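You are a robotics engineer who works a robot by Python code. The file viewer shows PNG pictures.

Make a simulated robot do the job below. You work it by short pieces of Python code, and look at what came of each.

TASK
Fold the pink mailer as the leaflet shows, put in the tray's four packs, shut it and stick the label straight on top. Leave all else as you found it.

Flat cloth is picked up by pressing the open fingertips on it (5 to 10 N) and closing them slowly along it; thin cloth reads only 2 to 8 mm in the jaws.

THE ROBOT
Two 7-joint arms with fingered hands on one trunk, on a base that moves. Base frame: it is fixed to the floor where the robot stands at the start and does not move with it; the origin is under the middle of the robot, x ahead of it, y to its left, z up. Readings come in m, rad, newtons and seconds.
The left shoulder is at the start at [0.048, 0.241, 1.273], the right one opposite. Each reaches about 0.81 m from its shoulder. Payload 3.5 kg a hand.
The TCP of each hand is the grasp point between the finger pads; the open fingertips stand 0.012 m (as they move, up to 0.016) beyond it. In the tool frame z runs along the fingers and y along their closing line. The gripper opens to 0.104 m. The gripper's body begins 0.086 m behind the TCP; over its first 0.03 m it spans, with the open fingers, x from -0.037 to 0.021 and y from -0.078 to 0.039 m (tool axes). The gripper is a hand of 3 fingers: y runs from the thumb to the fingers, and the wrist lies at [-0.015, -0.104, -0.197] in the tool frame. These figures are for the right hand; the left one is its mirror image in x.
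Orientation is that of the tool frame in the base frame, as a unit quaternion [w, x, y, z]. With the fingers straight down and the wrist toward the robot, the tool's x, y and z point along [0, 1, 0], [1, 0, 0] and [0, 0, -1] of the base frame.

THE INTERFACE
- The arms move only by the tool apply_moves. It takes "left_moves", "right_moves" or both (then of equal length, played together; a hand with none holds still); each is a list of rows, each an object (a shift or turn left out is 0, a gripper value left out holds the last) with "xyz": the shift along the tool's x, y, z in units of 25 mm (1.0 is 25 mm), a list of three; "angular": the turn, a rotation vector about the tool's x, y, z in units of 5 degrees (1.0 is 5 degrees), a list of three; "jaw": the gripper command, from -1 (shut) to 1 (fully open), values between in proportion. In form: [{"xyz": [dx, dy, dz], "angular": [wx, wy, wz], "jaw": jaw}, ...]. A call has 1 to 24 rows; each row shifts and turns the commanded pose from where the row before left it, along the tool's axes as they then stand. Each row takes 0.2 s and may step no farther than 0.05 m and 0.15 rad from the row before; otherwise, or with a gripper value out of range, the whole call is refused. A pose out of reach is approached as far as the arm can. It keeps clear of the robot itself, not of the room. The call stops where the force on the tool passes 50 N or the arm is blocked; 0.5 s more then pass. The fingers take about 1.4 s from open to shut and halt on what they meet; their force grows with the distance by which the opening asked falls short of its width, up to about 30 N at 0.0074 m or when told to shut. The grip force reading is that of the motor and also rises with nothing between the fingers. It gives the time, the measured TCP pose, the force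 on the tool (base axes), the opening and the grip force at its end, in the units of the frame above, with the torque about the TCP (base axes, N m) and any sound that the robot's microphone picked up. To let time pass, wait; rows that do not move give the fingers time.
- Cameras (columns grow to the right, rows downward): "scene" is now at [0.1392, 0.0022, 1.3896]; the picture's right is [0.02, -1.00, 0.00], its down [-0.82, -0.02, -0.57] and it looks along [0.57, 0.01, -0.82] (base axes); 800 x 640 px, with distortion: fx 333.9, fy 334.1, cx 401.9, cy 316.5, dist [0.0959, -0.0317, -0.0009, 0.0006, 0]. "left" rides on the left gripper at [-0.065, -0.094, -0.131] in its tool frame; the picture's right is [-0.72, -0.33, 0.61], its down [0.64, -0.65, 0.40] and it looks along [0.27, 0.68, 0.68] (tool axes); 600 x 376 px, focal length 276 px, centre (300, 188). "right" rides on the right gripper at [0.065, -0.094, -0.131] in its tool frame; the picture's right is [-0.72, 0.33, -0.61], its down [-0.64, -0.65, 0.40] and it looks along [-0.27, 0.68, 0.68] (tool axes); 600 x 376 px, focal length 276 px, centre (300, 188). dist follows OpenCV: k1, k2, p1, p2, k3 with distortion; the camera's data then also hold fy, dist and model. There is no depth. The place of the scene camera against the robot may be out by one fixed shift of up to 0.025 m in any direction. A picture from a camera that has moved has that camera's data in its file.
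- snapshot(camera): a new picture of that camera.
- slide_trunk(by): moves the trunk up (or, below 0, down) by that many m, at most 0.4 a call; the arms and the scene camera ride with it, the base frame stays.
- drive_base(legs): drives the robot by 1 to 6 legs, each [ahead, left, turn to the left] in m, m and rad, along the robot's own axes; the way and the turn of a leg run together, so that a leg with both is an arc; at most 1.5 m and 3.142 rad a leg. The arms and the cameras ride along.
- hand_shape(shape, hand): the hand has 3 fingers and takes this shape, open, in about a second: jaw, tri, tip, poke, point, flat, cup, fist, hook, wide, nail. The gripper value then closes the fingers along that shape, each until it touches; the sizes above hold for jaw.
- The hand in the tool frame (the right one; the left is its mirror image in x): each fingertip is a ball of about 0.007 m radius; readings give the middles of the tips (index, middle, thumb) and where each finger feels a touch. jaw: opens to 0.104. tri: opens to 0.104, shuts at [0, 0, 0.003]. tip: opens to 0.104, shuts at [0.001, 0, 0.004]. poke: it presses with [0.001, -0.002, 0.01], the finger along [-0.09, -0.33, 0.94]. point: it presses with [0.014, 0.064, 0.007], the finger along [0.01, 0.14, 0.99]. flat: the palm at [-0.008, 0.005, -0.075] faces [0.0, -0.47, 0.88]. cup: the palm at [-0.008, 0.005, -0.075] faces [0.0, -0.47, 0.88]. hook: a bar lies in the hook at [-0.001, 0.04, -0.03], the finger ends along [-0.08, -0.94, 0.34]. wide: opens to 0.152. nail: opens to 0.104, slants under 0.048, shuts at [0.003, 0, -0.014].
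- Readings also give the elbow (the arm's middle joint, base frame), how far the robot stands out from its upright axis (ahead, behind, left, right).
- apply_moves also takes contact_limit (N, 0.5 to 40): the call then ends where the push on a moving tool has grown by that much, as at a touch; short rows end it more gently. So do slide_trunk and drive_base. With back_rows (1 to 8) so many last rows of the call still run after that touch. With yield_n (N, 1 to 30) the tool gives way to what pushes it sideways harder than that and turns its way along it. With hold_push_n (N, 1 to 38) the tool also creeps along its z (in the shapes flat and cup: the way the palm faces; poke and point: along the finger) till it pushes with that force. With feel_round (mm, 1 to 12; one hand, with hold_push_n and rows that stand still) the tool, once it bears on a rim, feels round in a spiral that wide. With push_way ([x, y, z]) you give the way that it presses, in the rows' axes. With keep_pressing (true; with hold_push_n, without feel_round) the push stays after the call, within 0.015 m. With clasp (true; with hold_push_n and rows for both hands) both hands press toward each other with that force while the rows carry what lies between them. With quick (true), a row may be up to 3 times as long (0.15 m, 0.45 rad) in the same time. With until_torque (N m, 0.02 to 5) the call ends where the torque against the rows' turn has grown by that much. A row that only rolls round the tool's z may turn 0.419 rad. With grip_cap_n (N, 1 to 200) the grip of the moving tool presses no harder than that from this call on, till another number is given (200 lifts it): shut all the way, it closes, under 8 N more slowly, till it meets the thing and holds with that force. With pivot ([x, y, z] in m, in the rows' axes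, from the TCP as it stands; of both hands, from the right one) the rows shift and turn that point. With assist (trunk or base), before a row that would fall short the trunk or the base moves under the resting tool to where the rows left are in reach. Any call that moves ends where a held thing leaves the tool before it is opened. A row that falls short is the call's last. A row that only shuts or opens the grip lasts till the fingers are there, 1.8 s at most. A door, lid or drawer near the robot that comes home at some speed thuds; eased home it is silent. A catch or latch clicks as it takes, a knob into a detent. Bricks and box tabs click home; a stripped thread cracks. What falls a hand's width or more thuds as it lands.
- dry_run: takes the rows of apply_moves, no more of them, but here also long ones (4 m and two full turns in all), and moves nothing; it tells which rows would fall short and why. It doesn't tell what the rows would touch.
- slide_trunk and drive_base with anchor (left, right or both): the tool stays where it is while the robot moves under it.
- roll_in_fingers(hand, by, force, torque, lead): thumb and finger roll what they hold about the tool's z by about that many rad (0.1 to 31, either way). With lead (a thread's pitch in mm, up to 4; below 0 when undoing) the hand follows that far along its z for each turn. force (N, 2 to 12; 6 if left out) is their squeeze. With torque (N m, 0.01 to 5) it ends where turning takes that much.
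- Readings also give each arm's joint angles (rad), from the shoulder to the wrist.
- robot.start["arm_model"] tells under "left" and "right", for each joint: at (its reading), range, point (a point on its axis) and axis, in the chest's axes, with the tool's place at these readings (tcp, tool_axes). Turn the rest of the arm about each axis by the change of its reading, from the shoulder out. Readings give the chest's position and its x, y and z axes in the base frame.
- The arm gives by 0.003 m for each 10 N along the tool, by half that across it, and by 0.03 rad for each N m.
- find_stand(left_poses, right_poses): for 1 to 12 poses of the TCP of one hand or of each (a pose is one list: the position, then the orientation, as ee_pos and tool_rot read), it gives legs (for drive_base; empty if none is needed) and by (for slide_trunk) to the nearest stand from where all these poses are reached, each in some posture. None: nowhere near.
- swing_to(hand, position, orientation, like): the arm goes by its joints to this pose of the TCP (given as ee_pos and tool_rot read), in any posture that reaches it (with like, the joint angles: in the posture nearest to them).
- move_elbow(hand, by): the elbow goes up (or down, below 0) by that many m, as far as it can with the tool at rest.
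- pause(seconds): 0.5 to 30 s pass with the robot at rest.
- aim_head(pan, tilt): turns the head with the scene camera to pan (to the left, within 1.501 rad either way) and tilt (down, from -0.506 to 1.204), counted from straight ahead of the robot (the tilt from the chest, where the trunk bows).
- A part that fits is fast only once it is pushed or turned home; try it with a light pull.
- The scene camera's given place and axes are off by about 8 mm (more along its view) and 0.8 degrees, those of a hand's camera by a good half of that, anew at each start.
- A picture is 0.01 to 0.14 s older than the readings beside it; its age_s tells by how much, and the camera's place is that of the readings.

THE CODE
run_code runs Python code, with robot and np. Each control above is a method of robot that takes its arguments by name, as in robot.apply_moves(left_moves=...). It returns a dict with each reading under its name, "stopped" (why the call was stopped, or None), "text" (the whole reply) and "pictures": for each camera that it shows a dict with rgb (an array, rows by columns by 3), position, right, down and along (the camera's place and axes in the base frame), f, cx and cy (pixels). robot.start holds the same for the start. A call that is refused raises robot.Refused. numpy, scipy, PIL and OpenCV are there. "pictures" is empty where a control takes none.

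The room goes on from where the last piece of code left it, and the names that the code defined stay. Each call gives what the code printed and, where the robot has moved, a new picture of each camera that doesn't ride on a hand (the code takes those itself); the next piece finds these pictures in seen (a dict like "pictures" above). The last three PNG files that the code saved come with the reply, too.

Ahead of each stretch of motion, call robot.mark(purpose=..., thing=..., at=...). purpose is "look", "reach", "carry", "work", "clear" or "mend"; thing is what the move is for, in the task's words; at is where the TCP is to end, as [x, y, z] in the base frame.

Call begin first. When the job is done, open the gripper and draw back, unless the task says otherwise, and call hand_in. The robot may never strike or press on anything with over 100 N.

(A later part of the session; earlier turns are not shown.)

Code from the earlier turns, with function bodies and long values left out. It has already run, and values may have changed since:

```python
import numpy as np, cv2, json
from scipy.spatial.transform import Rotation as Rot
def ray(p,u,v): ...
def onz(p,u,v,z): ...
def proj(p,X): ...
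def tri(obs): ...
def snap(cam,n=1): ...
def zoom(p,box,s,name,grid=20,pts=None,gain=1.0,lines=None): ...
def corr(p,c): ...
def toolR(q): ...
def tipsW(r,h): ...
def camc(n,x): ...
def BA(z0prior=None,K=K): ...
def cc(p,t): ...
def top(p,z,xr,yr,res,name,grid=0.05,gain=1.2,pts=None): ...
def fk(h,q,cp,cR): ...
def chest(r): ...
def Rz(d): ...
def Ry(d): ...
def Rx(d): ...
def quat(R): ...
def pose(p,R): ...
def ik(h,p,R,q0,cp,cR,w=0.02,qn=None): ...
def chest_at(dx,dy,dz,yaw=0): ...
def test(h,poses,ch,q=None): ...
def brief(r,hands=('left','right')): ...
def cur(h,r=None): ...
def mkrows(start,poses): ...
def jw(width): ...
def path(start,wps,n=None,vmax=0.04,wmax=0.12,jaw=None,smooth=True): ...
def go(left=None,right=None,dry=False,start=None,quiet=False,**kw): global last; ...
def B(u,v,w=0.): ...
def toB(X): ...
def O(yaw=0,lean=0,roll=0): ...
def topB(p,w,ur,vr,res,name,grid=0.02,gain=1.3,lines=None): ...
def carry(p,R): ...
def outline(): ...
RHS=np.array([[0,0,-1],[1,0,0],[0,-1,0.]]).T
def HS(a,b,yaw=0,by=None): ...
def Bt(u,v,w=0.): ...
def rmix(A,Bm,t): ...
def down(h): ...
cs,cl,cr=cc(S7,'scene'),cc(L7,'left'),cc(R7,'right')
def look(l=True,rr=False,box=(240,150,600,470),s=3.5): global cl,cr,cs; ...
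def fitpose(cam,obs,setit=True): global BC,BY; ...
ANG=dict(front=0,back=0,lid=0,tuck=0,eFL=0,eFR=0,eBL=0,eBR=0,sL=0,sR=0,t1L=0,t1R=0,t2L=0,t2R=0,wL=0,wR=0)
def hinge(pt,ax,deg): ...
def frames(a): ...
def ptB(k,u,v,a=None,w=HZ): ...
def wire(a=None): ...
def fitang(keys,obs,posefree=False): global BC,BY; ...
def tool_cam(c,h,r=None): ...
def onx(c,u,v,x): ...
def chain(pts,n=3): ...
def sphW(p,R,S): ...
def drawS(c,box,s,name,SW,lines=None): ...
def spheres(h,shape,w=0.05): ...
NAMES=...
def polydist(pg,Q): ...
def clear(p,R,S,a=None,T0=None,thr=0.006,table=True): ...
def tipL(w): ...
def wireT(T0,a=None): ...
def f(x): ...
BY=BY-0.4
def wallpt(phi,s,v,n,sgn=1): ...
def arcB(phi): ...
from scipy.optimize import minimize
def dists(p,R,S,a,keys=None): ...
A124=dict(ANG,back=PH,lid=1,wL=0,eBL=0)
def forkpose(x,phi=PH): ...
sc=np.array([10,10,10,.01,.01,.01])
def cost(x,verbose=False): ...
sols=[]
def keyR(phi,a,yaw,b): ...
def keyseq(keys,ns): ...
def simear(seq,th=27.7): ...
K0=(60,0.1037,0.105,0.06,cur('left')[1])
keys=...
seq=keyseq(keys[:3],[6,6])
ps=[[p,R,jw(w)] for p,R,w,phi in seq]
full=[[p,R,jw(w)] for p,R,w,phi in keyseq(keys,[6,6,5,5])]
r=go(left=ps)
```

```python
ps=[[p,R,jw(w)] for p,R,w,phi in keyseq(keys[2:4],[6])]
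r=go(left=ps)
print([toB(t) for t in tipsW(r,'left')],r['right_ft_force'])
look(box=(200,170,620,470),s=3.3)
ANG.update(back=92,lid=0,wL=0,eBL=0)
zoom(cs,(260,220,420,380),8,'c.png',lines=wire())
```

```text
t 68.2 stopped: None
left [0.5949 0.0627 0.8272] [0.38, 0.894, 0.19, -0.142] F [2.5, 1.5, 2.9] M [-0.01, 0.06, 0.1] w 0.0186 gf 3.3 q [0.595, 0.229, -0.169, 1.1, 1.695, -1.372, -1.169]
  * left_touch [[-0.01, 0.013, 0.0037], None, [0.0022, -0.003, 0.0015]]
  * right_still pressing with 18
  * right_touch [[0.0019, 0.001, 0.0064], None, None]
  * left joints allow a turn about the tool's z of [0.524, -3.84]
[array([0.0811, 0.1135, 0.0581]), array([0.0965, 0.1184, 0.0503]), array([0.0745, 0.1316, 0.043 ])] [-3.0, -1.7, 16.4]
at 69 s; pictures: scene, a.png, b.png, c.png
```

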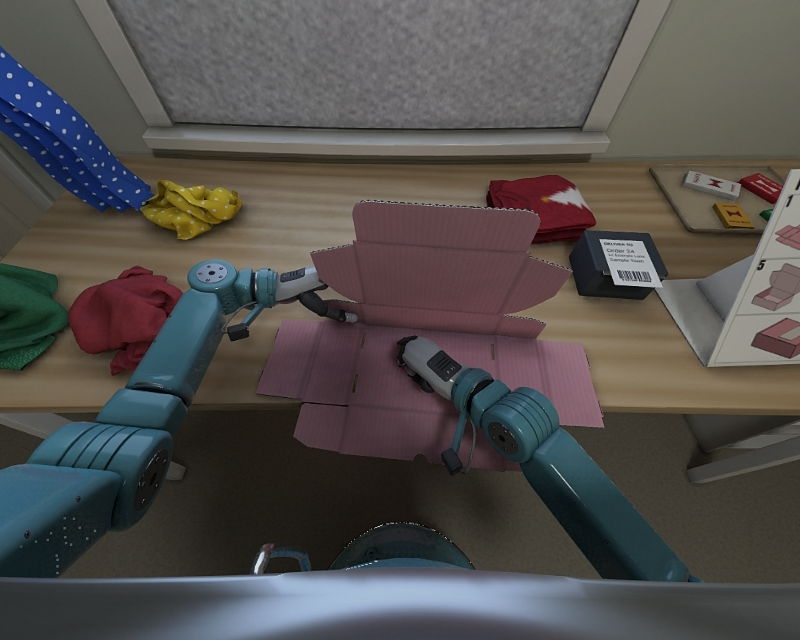

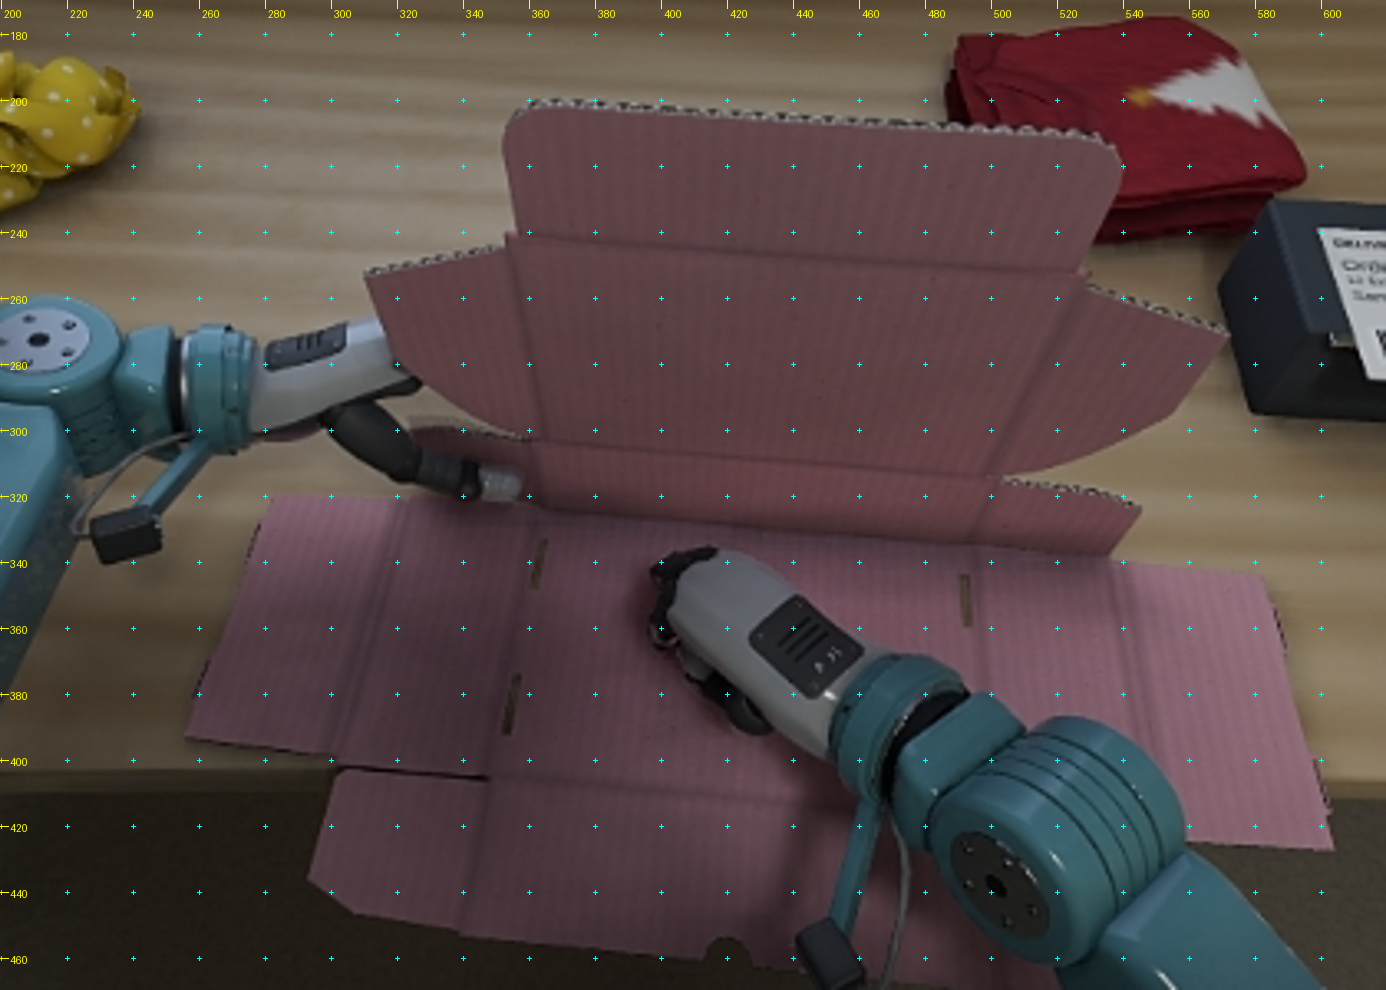

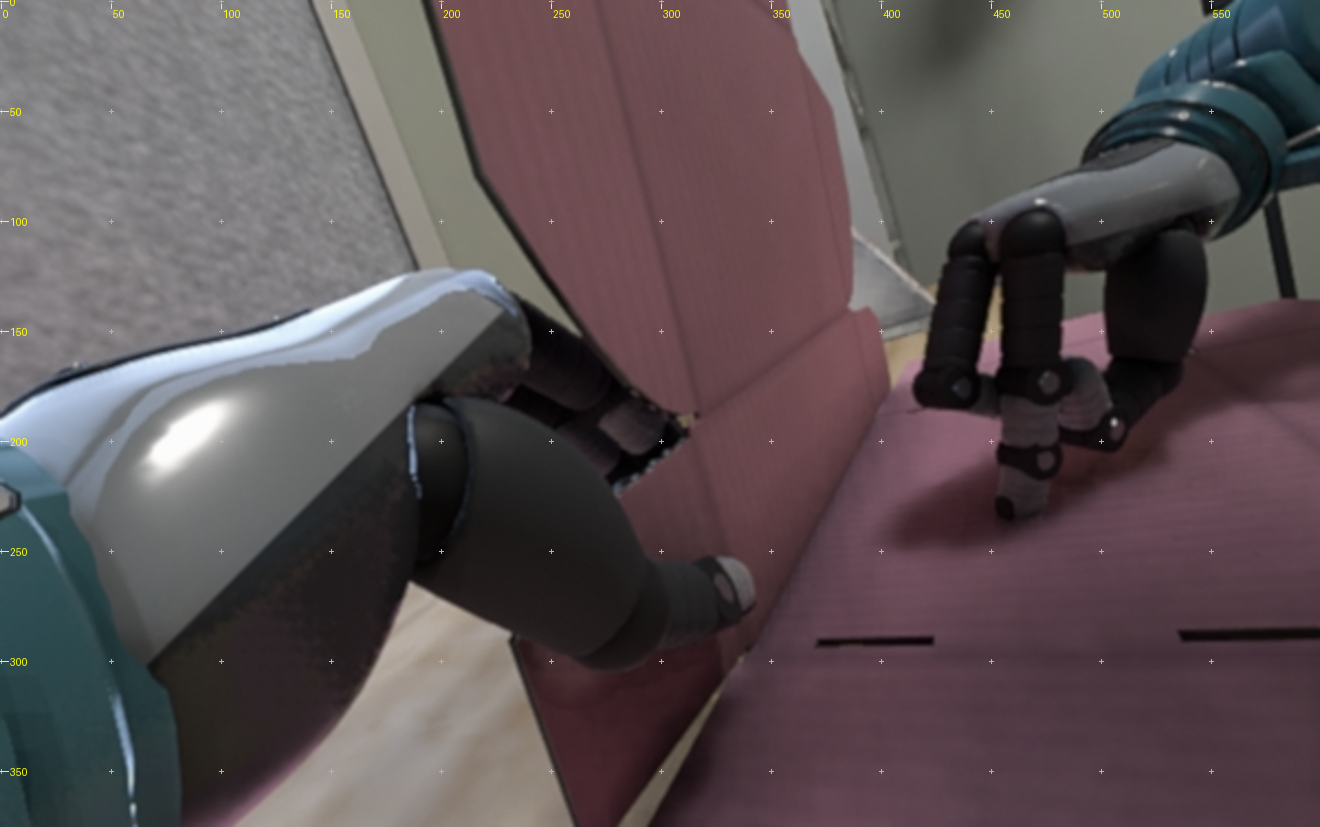

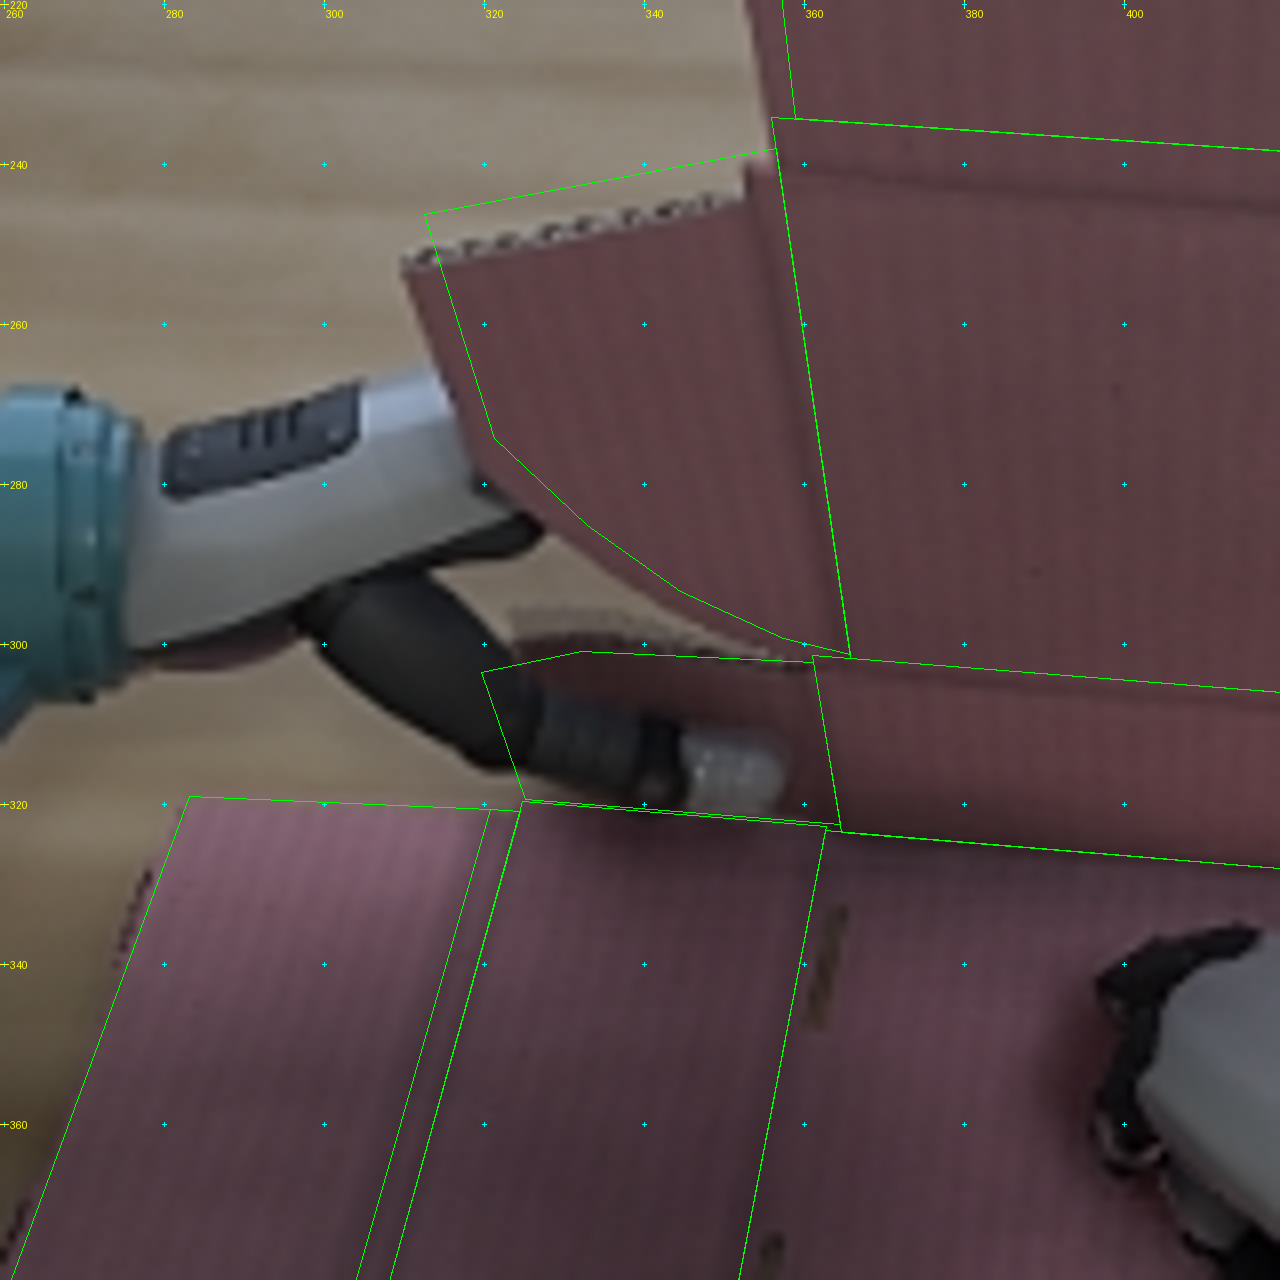

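```python
r=robot.pause(seconds=0.5); last=r; brief(r,['left']); print(r['left_fingertips'],[toB(t) for t in tipsW(r,'left')])
look(box=(200,170,620,470),s=3.3)
zoom(cs,(260,220,420,380),8,'c.png',lines=wire(dict(ANG,back=94)))
```

```text
t 69.5 stopped: None
left [0.595  0.0633 0.8263] [0.378, 0.895, 0.189, -0.143] F [4.3, 2.3, 0.1] M [0.0, 0.07, 0.01] w 0.021 gf 0.5 q [0.595, 0.229, -0.169, 1.1, 1.695, -1.372, -1.169]
  * left_mean force [3.45, 2.12, 0.05]
  * left_touch [[-0.011, 0.0147, 0.0047], None, None]
  * right_mean force [-2.78, -2.7, 17.13]
  * right_still pressing with 18
  * right_touch [[0.0013, 0.0009, 0.0064], None, None]
[[-0.006, 0.0184, 0.0041], [0.0109, 0.018, 0.004], [0.0008, -0.0187, 0.0032]] [array([0.0828, 0.1117, 0.0574]), array([0.0974, 0.1167, 0.0505]), array([0.071 , 0.1372, 0.0322])]
at 70 s; pictures: scene, a.png, b.png, c.png
```

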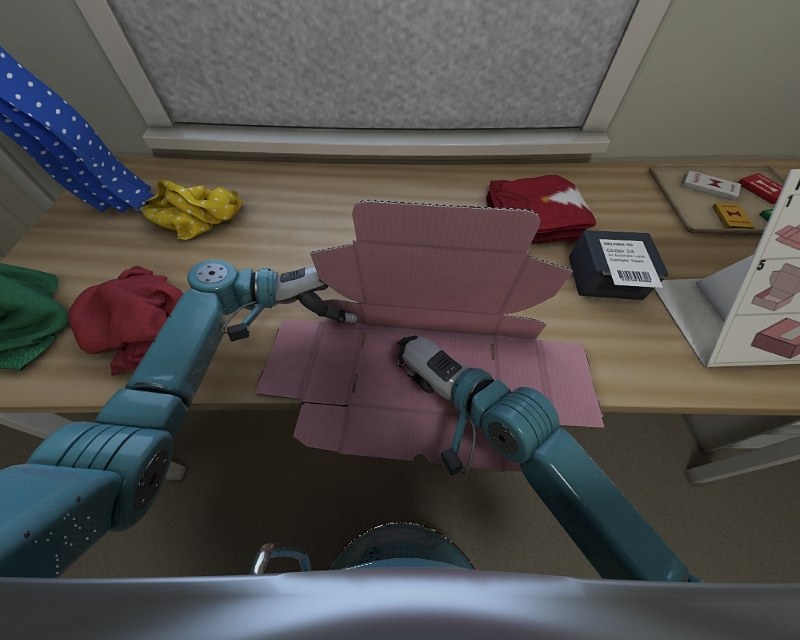

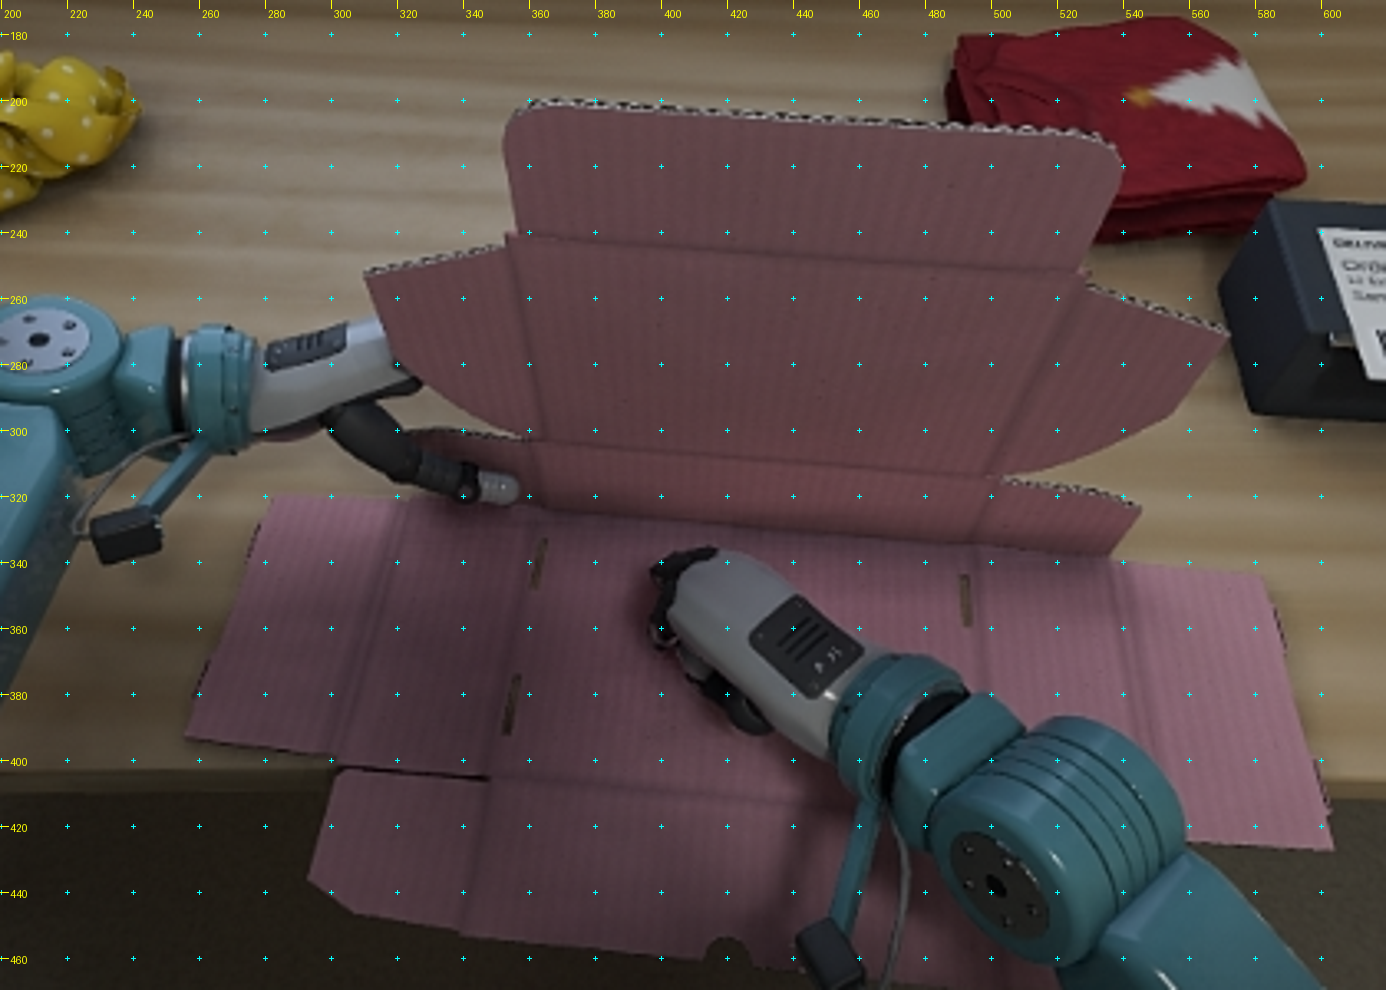

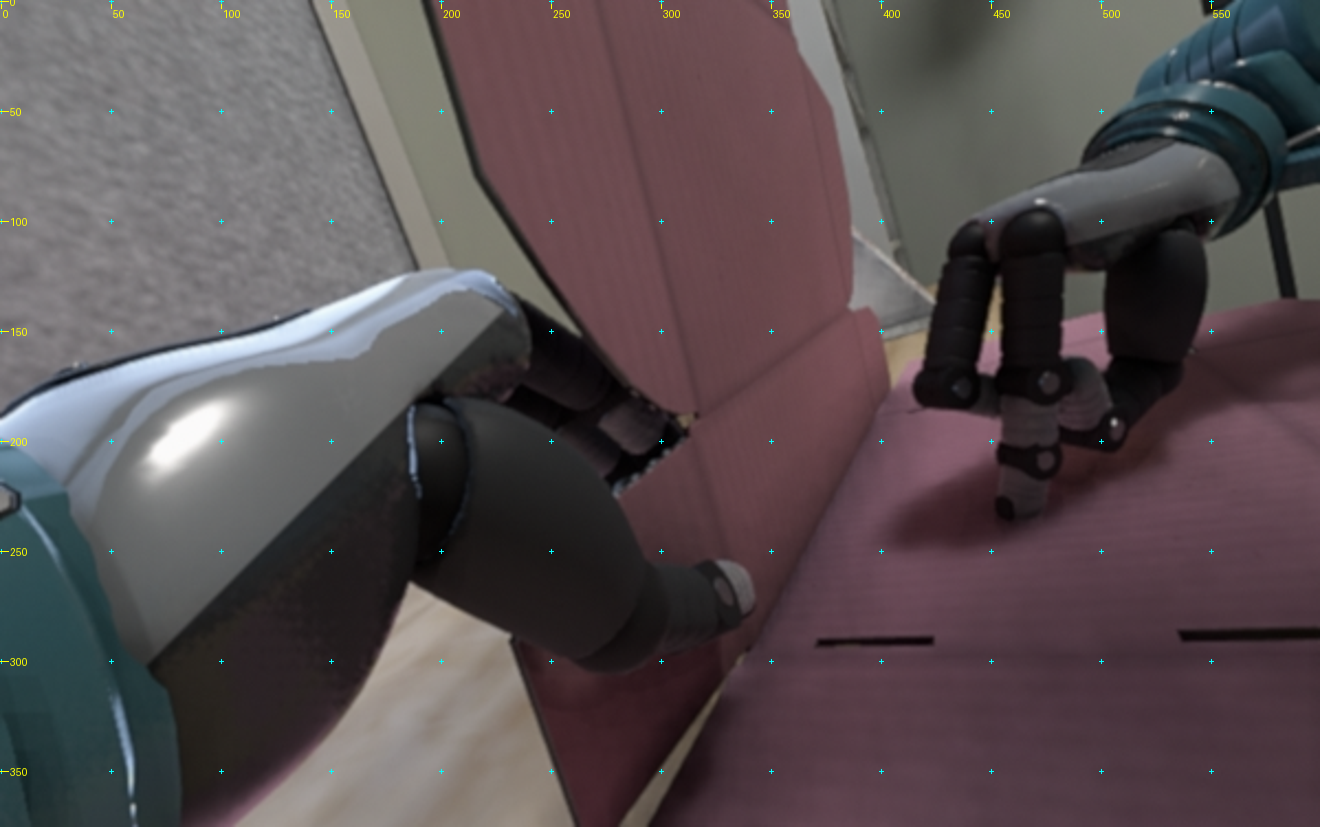

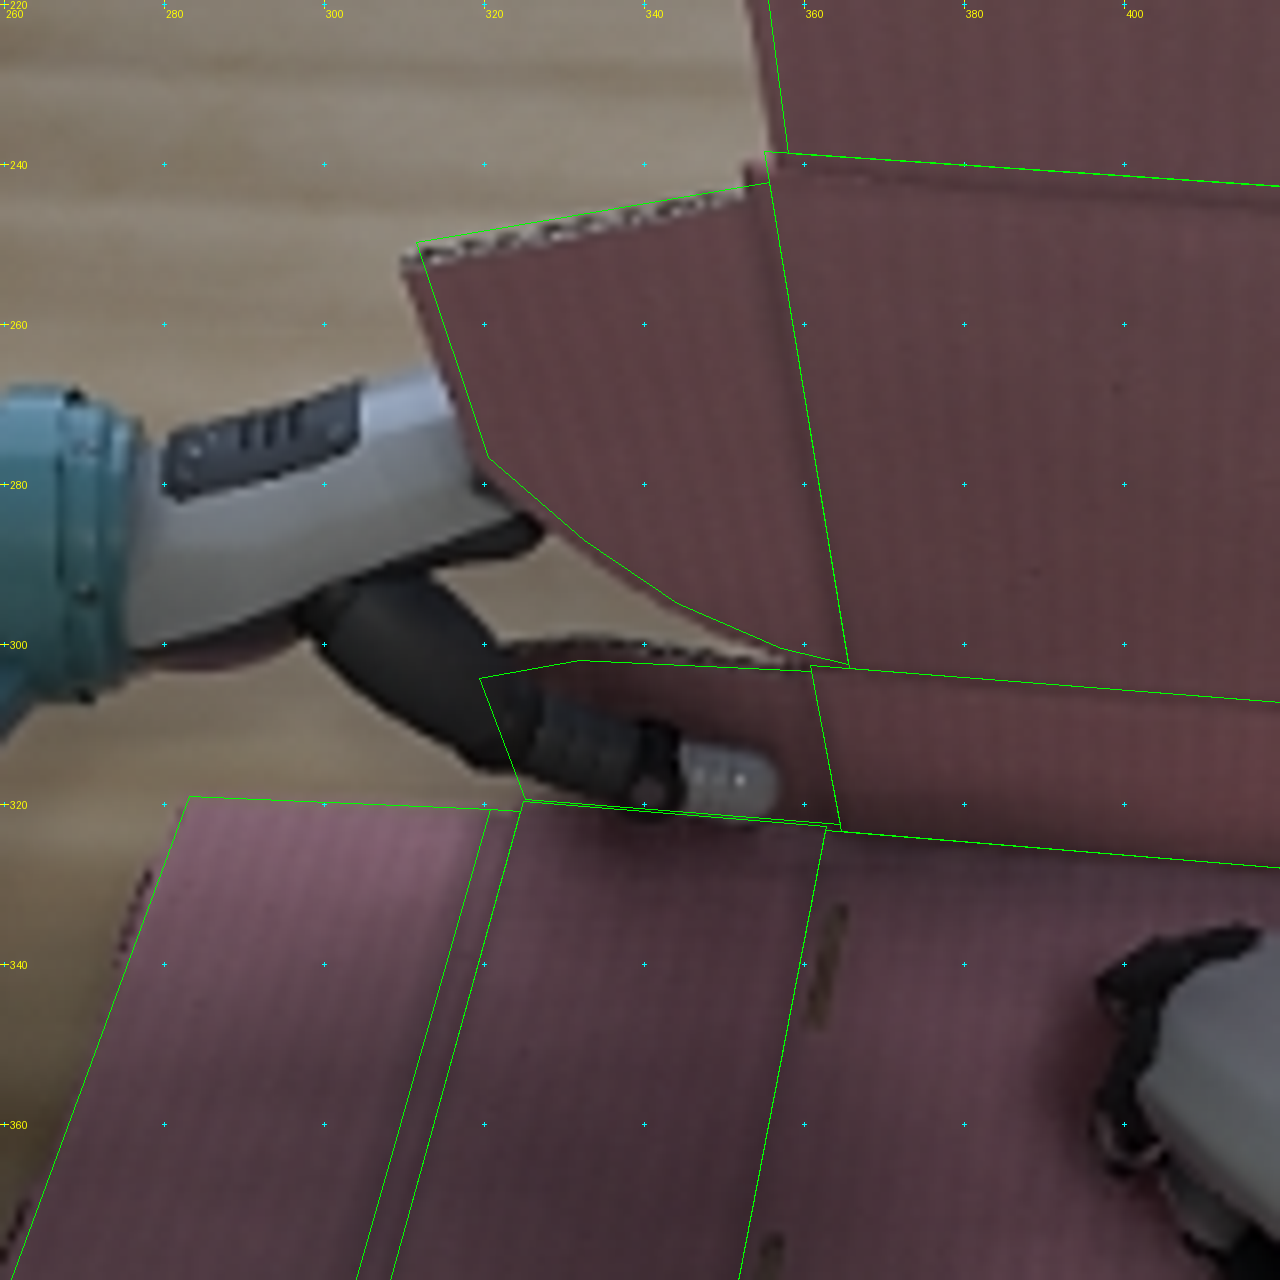

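```python
def about(p,R,pt,ax,deg):
    M=Rot.from_rotvec(np.radians(deg)*(Rz(BY)@np.array(ax,float))).as_matrix(); c=B(*pt)
    return [c+M@(p-c),M@R,None]
p,R=cur('left'); PL95=(p,R)
ps=[about(p,R,(0.0787,0,0.002),(0,-1,0),d) for d in(3,9,16,22,26,27.5)]
print(clear(ps[-1][0],ps[-1][1],spheres('left','jaw',0.021),dict(ANG,back=122,eBL=-3),thr=0.008))
robot.mark(purpose='work',thing='pink mailer: back wall',at=[float(a) for a in ps[-1][0]])
r=go(left=ps)
print([toB(t) for t in tipsW(r,'left')],r['right_ft_force'])
look(box=(200,200,620,500),s=3.3)
zoom(cs,(200,200,620,500),3.3,'a.png',lines=wire(dict(ANG,back=122)))
```

```text
back:i0_[0] lid:i2_[6] eBL:t0+[-0] wL:i3_[7]
t 71.1 stopped: None
left [0.5741 0.0638 0.8216] [0.424, 0.898, 0.092, 0.073] F [2.0, 2.4, 0.9] M [-0.05, 0.03, 0.04] w 0.0214 gf 0.8 q [0.419, 0.202, -0.073, 1.265, 1.758, -1.365, -1.655]
  * left_touch [[-0.0099, 0.0156, 0.0056], None, [0.0059, -0.0138, 0.0029]]
  * right_still pressing with 18
  * right_touch [[0.002, 0.002, 0.007], None, None]
  * left joints allow a turn about the tool's z of [1.745, -1.571]
[array([0.0563, 0.1119, 0.0514]), array([0.0725, 0.1162, 0.0536]), array([0.0567, 0.1371, 0.0252])] [-2.6, -2.6, 17.2]
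at 71 s; pictures: scene, b.png, a.png
```

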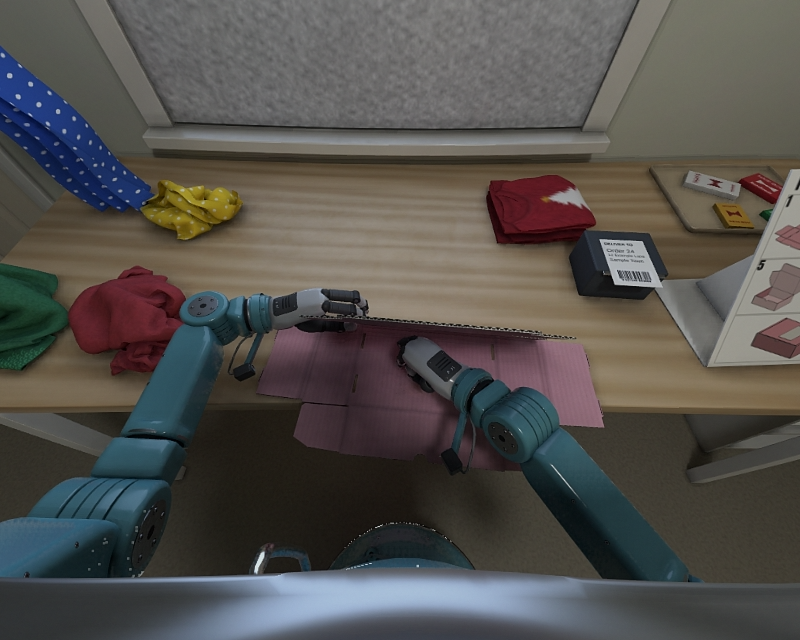

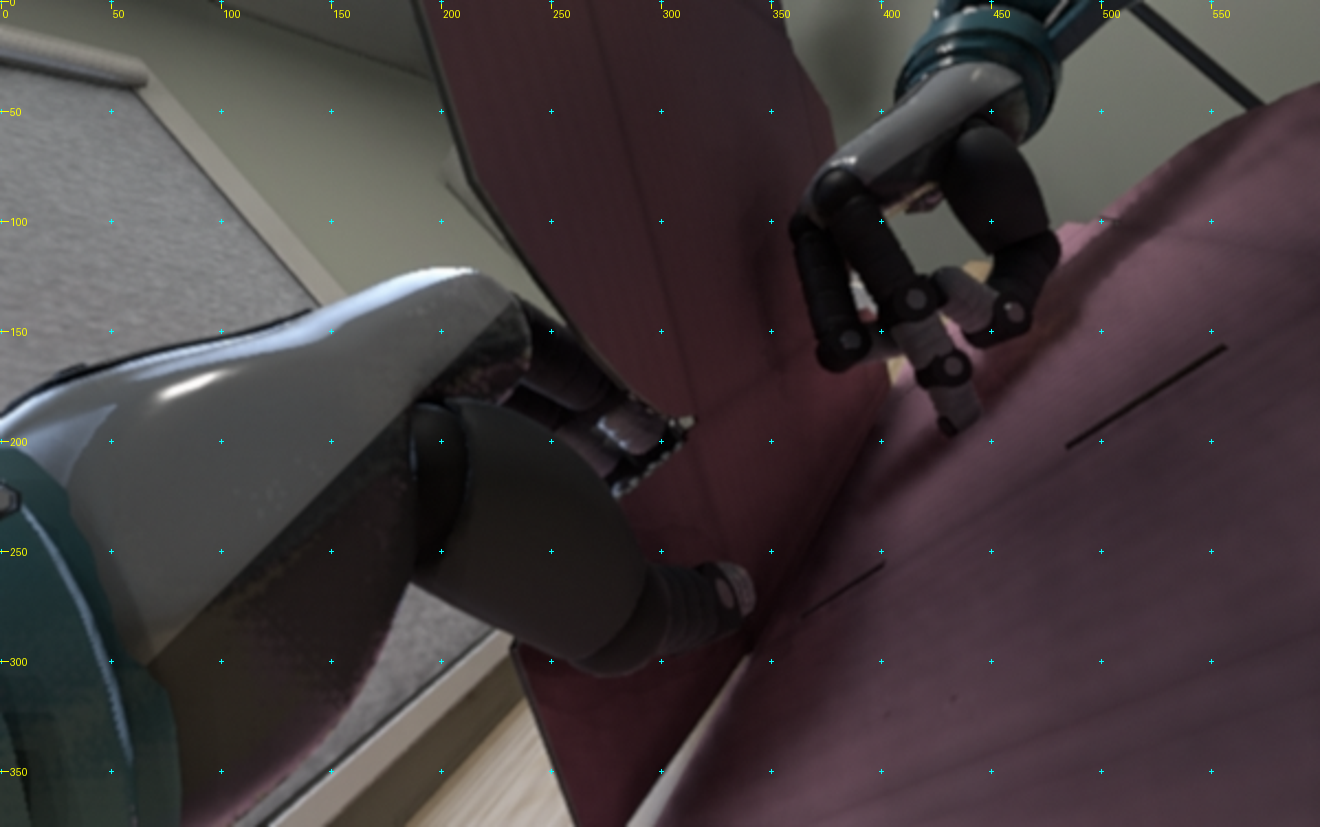

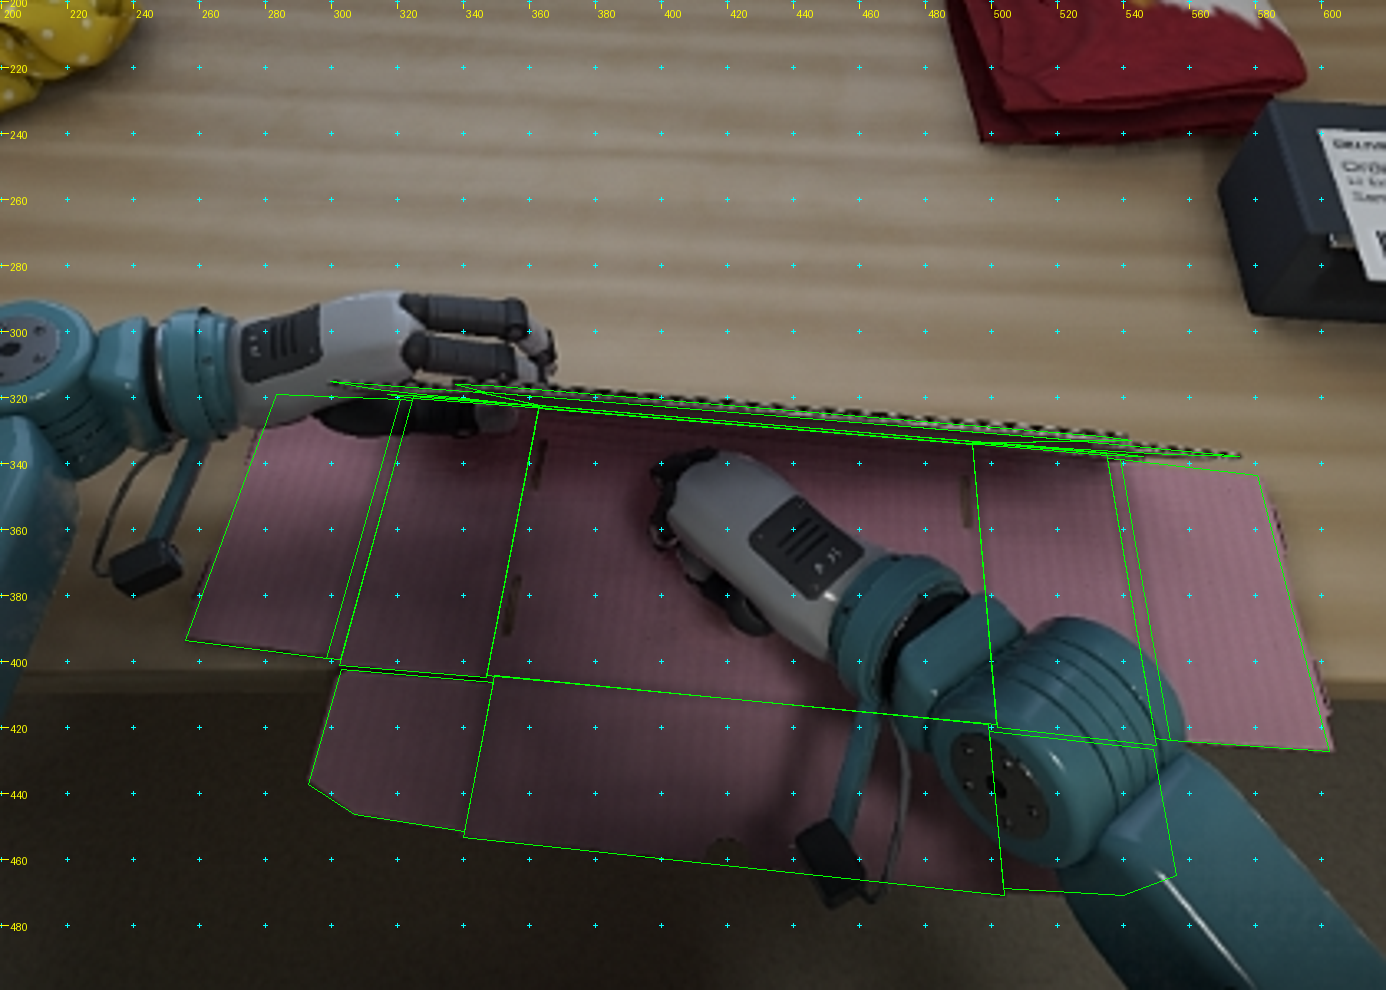

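```python
p,R=cur('left')
ps=[about(p,R,(0.0787,0,0.002),(0,-1,0),d) for d in(2,2.5,-4,-12,-20,-27,-31,-33)]
ps+=[ps[-1]]*2
r=go(left=ps)
print([toB(t) for t in tipsW(r,'left')],r['right_ft_force'])
look(box=(200,170,620,470),s=3.3)
zoom(cs,(200,170,620,470),3.3,'a.png',lines=wire(dict(ANG,back=89)))
```

```text
t 73.1 stopped: None
left [0.5987 0.0617 0.823 ] [0.366, 0.888, 0.207, -0.187] F [1.4, -0.1, 0.4] M [-0.02, 0.06, 0.04] w 0.0214 gf 0.5 q [0.648, 0.234, -0.216, 1.021, 1.705, -1.374, -1.103]
  * left_mean force [1.72, 0.64, 0.5]
  * left_touch [[-0.0106, 0.0164, 0.0049], None, [0.0061, -0.014, 0.003]]
  * right_mean force [-2.41, -2.57, 16.64]
  * right_still pressing with 18
  * right_touch [[0.002, 0.0017, 0.0072], None, None]
  * left joints allow a turn about the tool's z of [0.349, -3.491]
[array([0.0881, 0.11  , 0.0543]), array([0.1015, 0.1153, 0.0454]), array([0.0729, 0.1358, 0.0314])] [-2.3, -1.4, 17.0]
at 73 s; pictures: scene, b.png, a.png
```

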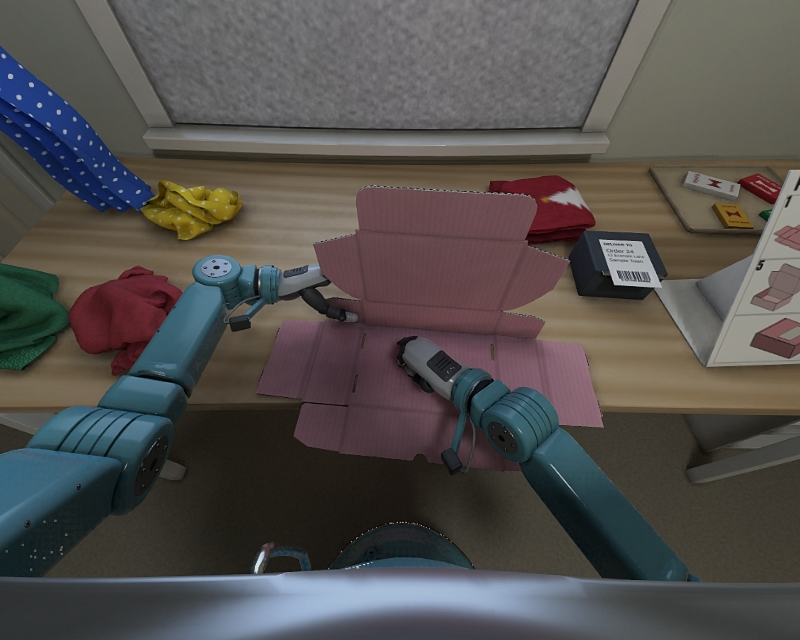

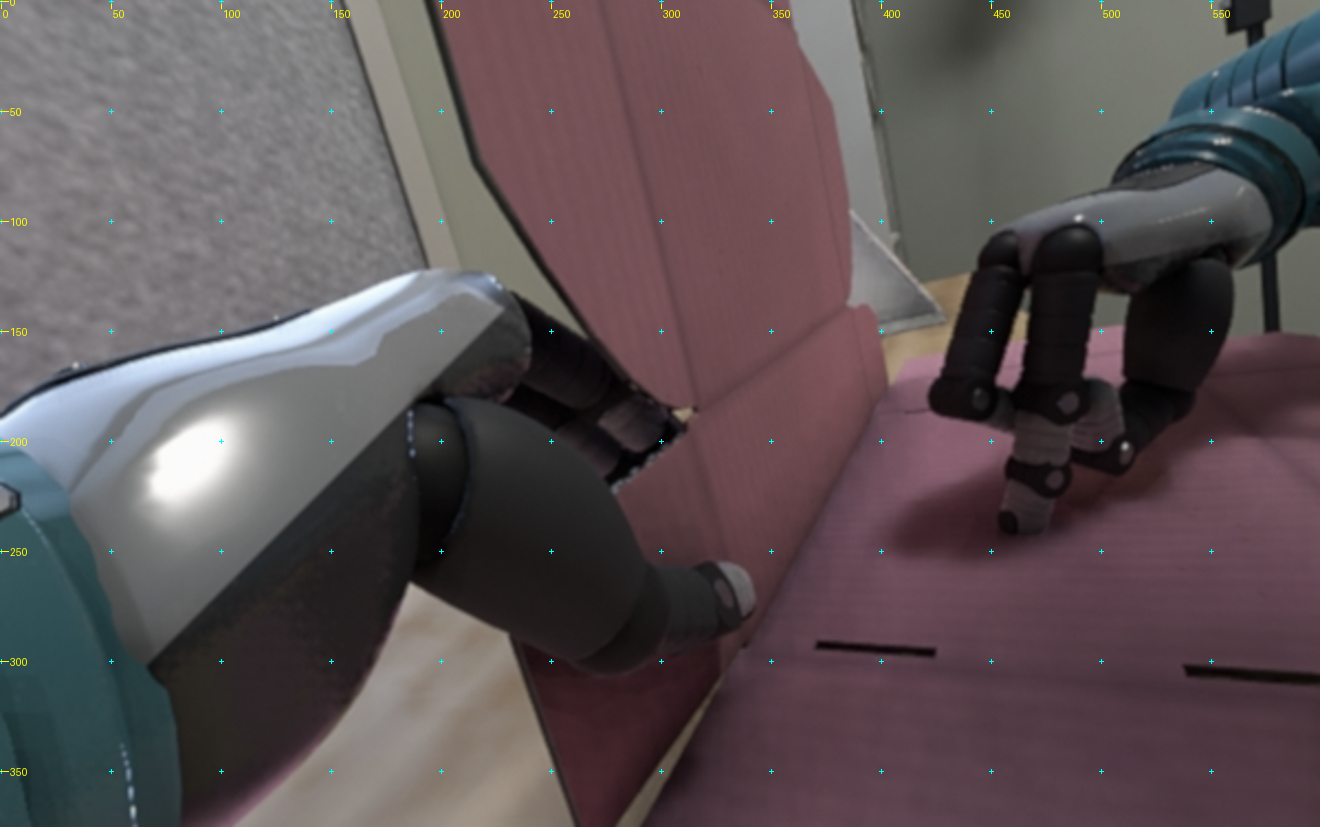

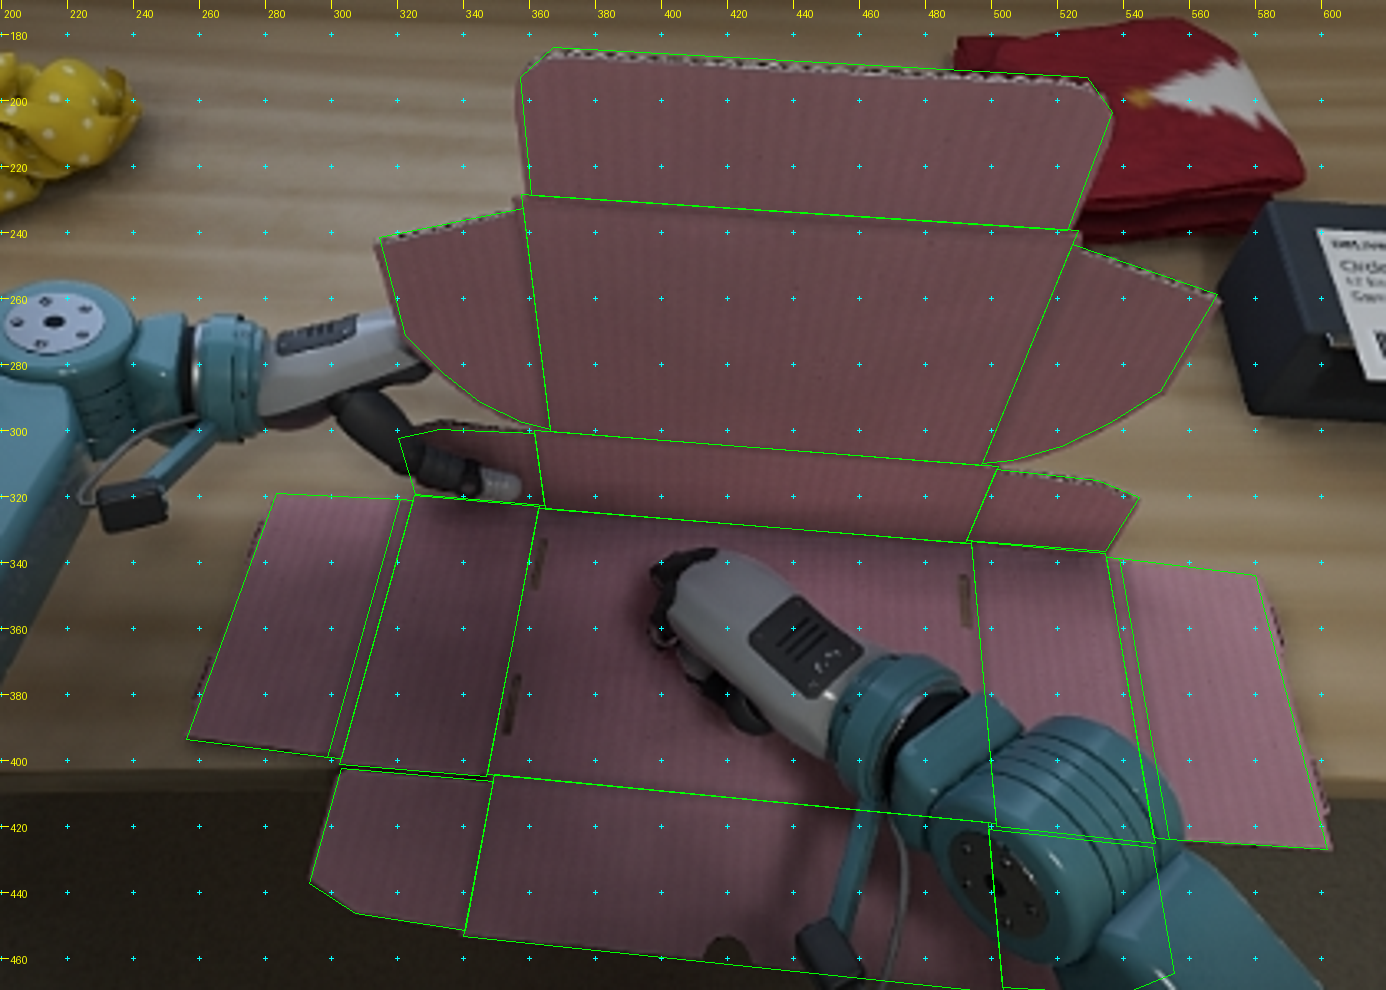

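```python
for s_ in(1.5,3,3):
    r=robot.pause(seconds=s_); last=r; print(r['time'],r['left_mean force'],r['left_moment'],r['left_touch'],r['right_mean force'])
```

```text
74.6 [1.49, 0.39, 0.43] [0.0, 0.03, 0.05] [[-0.0113, 0.0159, 0.0052], None, [0.0058, -0.0144, 0.003]] [-2.48, -2.45, 16.91]
77.6 [1.24, 0.18, 0.71] [-0.02, 0.03, 0.02] [[-0.0098, 0.017, 0.0054], None, [0.0059, -0.0141, 0.0034]] [-2.32, -2.3, 16.86]
80.6 [1.24, 0.32, 0.69] [-0.05, 0.04, 0.06] [[-0.0113, 0.0162, 0.0052], None, [0.0058, -0.0143, 0.0027]] [-2.0, -2.34, 16.94]
at 81 s; pictures: scene
```

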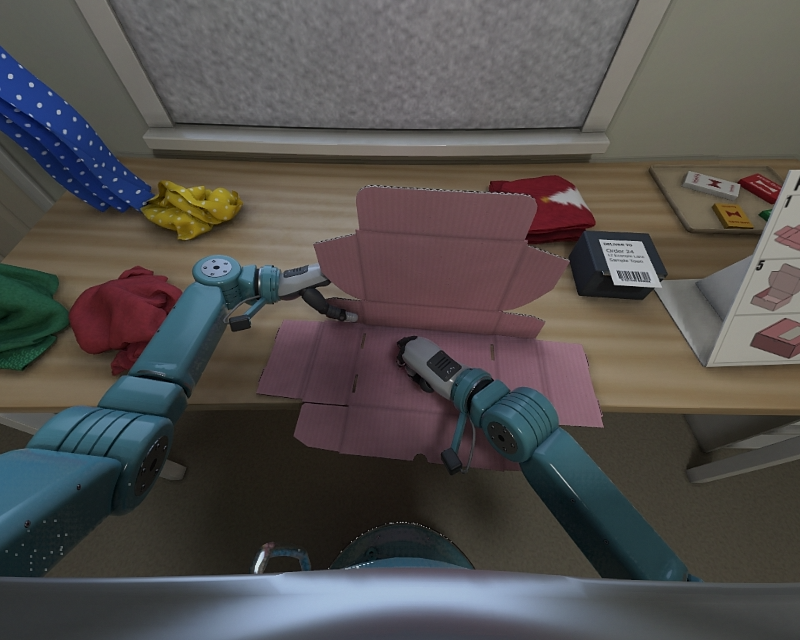

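```python
Kc=(89,0.053,0.11,0.027,cur('left')[1])
Kb=(62,0.062,0.112,0.075,keyR(75,38,-6,-35))
seq=keyseq([Kc,Kb],[5])
for p,R,w,phi in seq: print(round(phi),[clear(p,R,spheres('left','jaw',w),dict(ANG,back=b,eBL=e),thr=0.003) for b,e in((phi,10),(max(phi,80),10))])
robot.mark(purpose='clear',thing='pink mailer: back wall',at=[float(a) for a in seq[-1][0]])
r=go(left=[[p,R,jw(w)] for p,R,w,phi in seq]+[[seq[-1][0],seq[-1][1],None]]*2)
look(box=(200,130,620,470),s=3.3)
zoom(cs,(200,130,620,470),3.3,'a.png',lines=wire(dict(ANG,back=70)))
```

```text
84 ['back:i0_[0] eBL:t6+[-7]', 'back:i0_[0] eBL:t6+[-7]']
78 ['back:i0_[0] eBL:t7+[-2]', 'back:i0_[2] eBL:t7+[-3]']
73 ['back:i0_[0] eBL:i2_[2] wL:i7_[1]', 'eBL:t7+[-1]']
67 ['back:i0_[0] eBL:i2_[1] wL:i7_[-2]', 'eBL:t7+[2]']
62 ['back:i2_[-0] eBL:i2_[-0] wL:i6_[-2]', '']
t 82.5 stopped: None
left [0.594  0.0716 0.824 ] [0.301, 0.778, 0.421, -0.355] F [1.2, 0.8, 0.7] M [-0.04, 0.05, 0.02] w 0.0777 gf 0.0 q [0.539, 0.311, -0.246, 1.264, 1.553, -1.203, -0.36]
  * left_mean force [0.09, 0.38, -0.64]
  * left_touch [[-0.0163, 0.042, -0.0478], None, None]
  * right_mean force [-2.1, -2.22, 16.85]
  * right_still pressing with 18
  * right_touch [[0.0025, 0.001, 0.0066], None, None]
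  * left joints allow a turn about the tool's z of [0.698, -2.618]
at 83 s; pictures: scene, b.png, a.png
```

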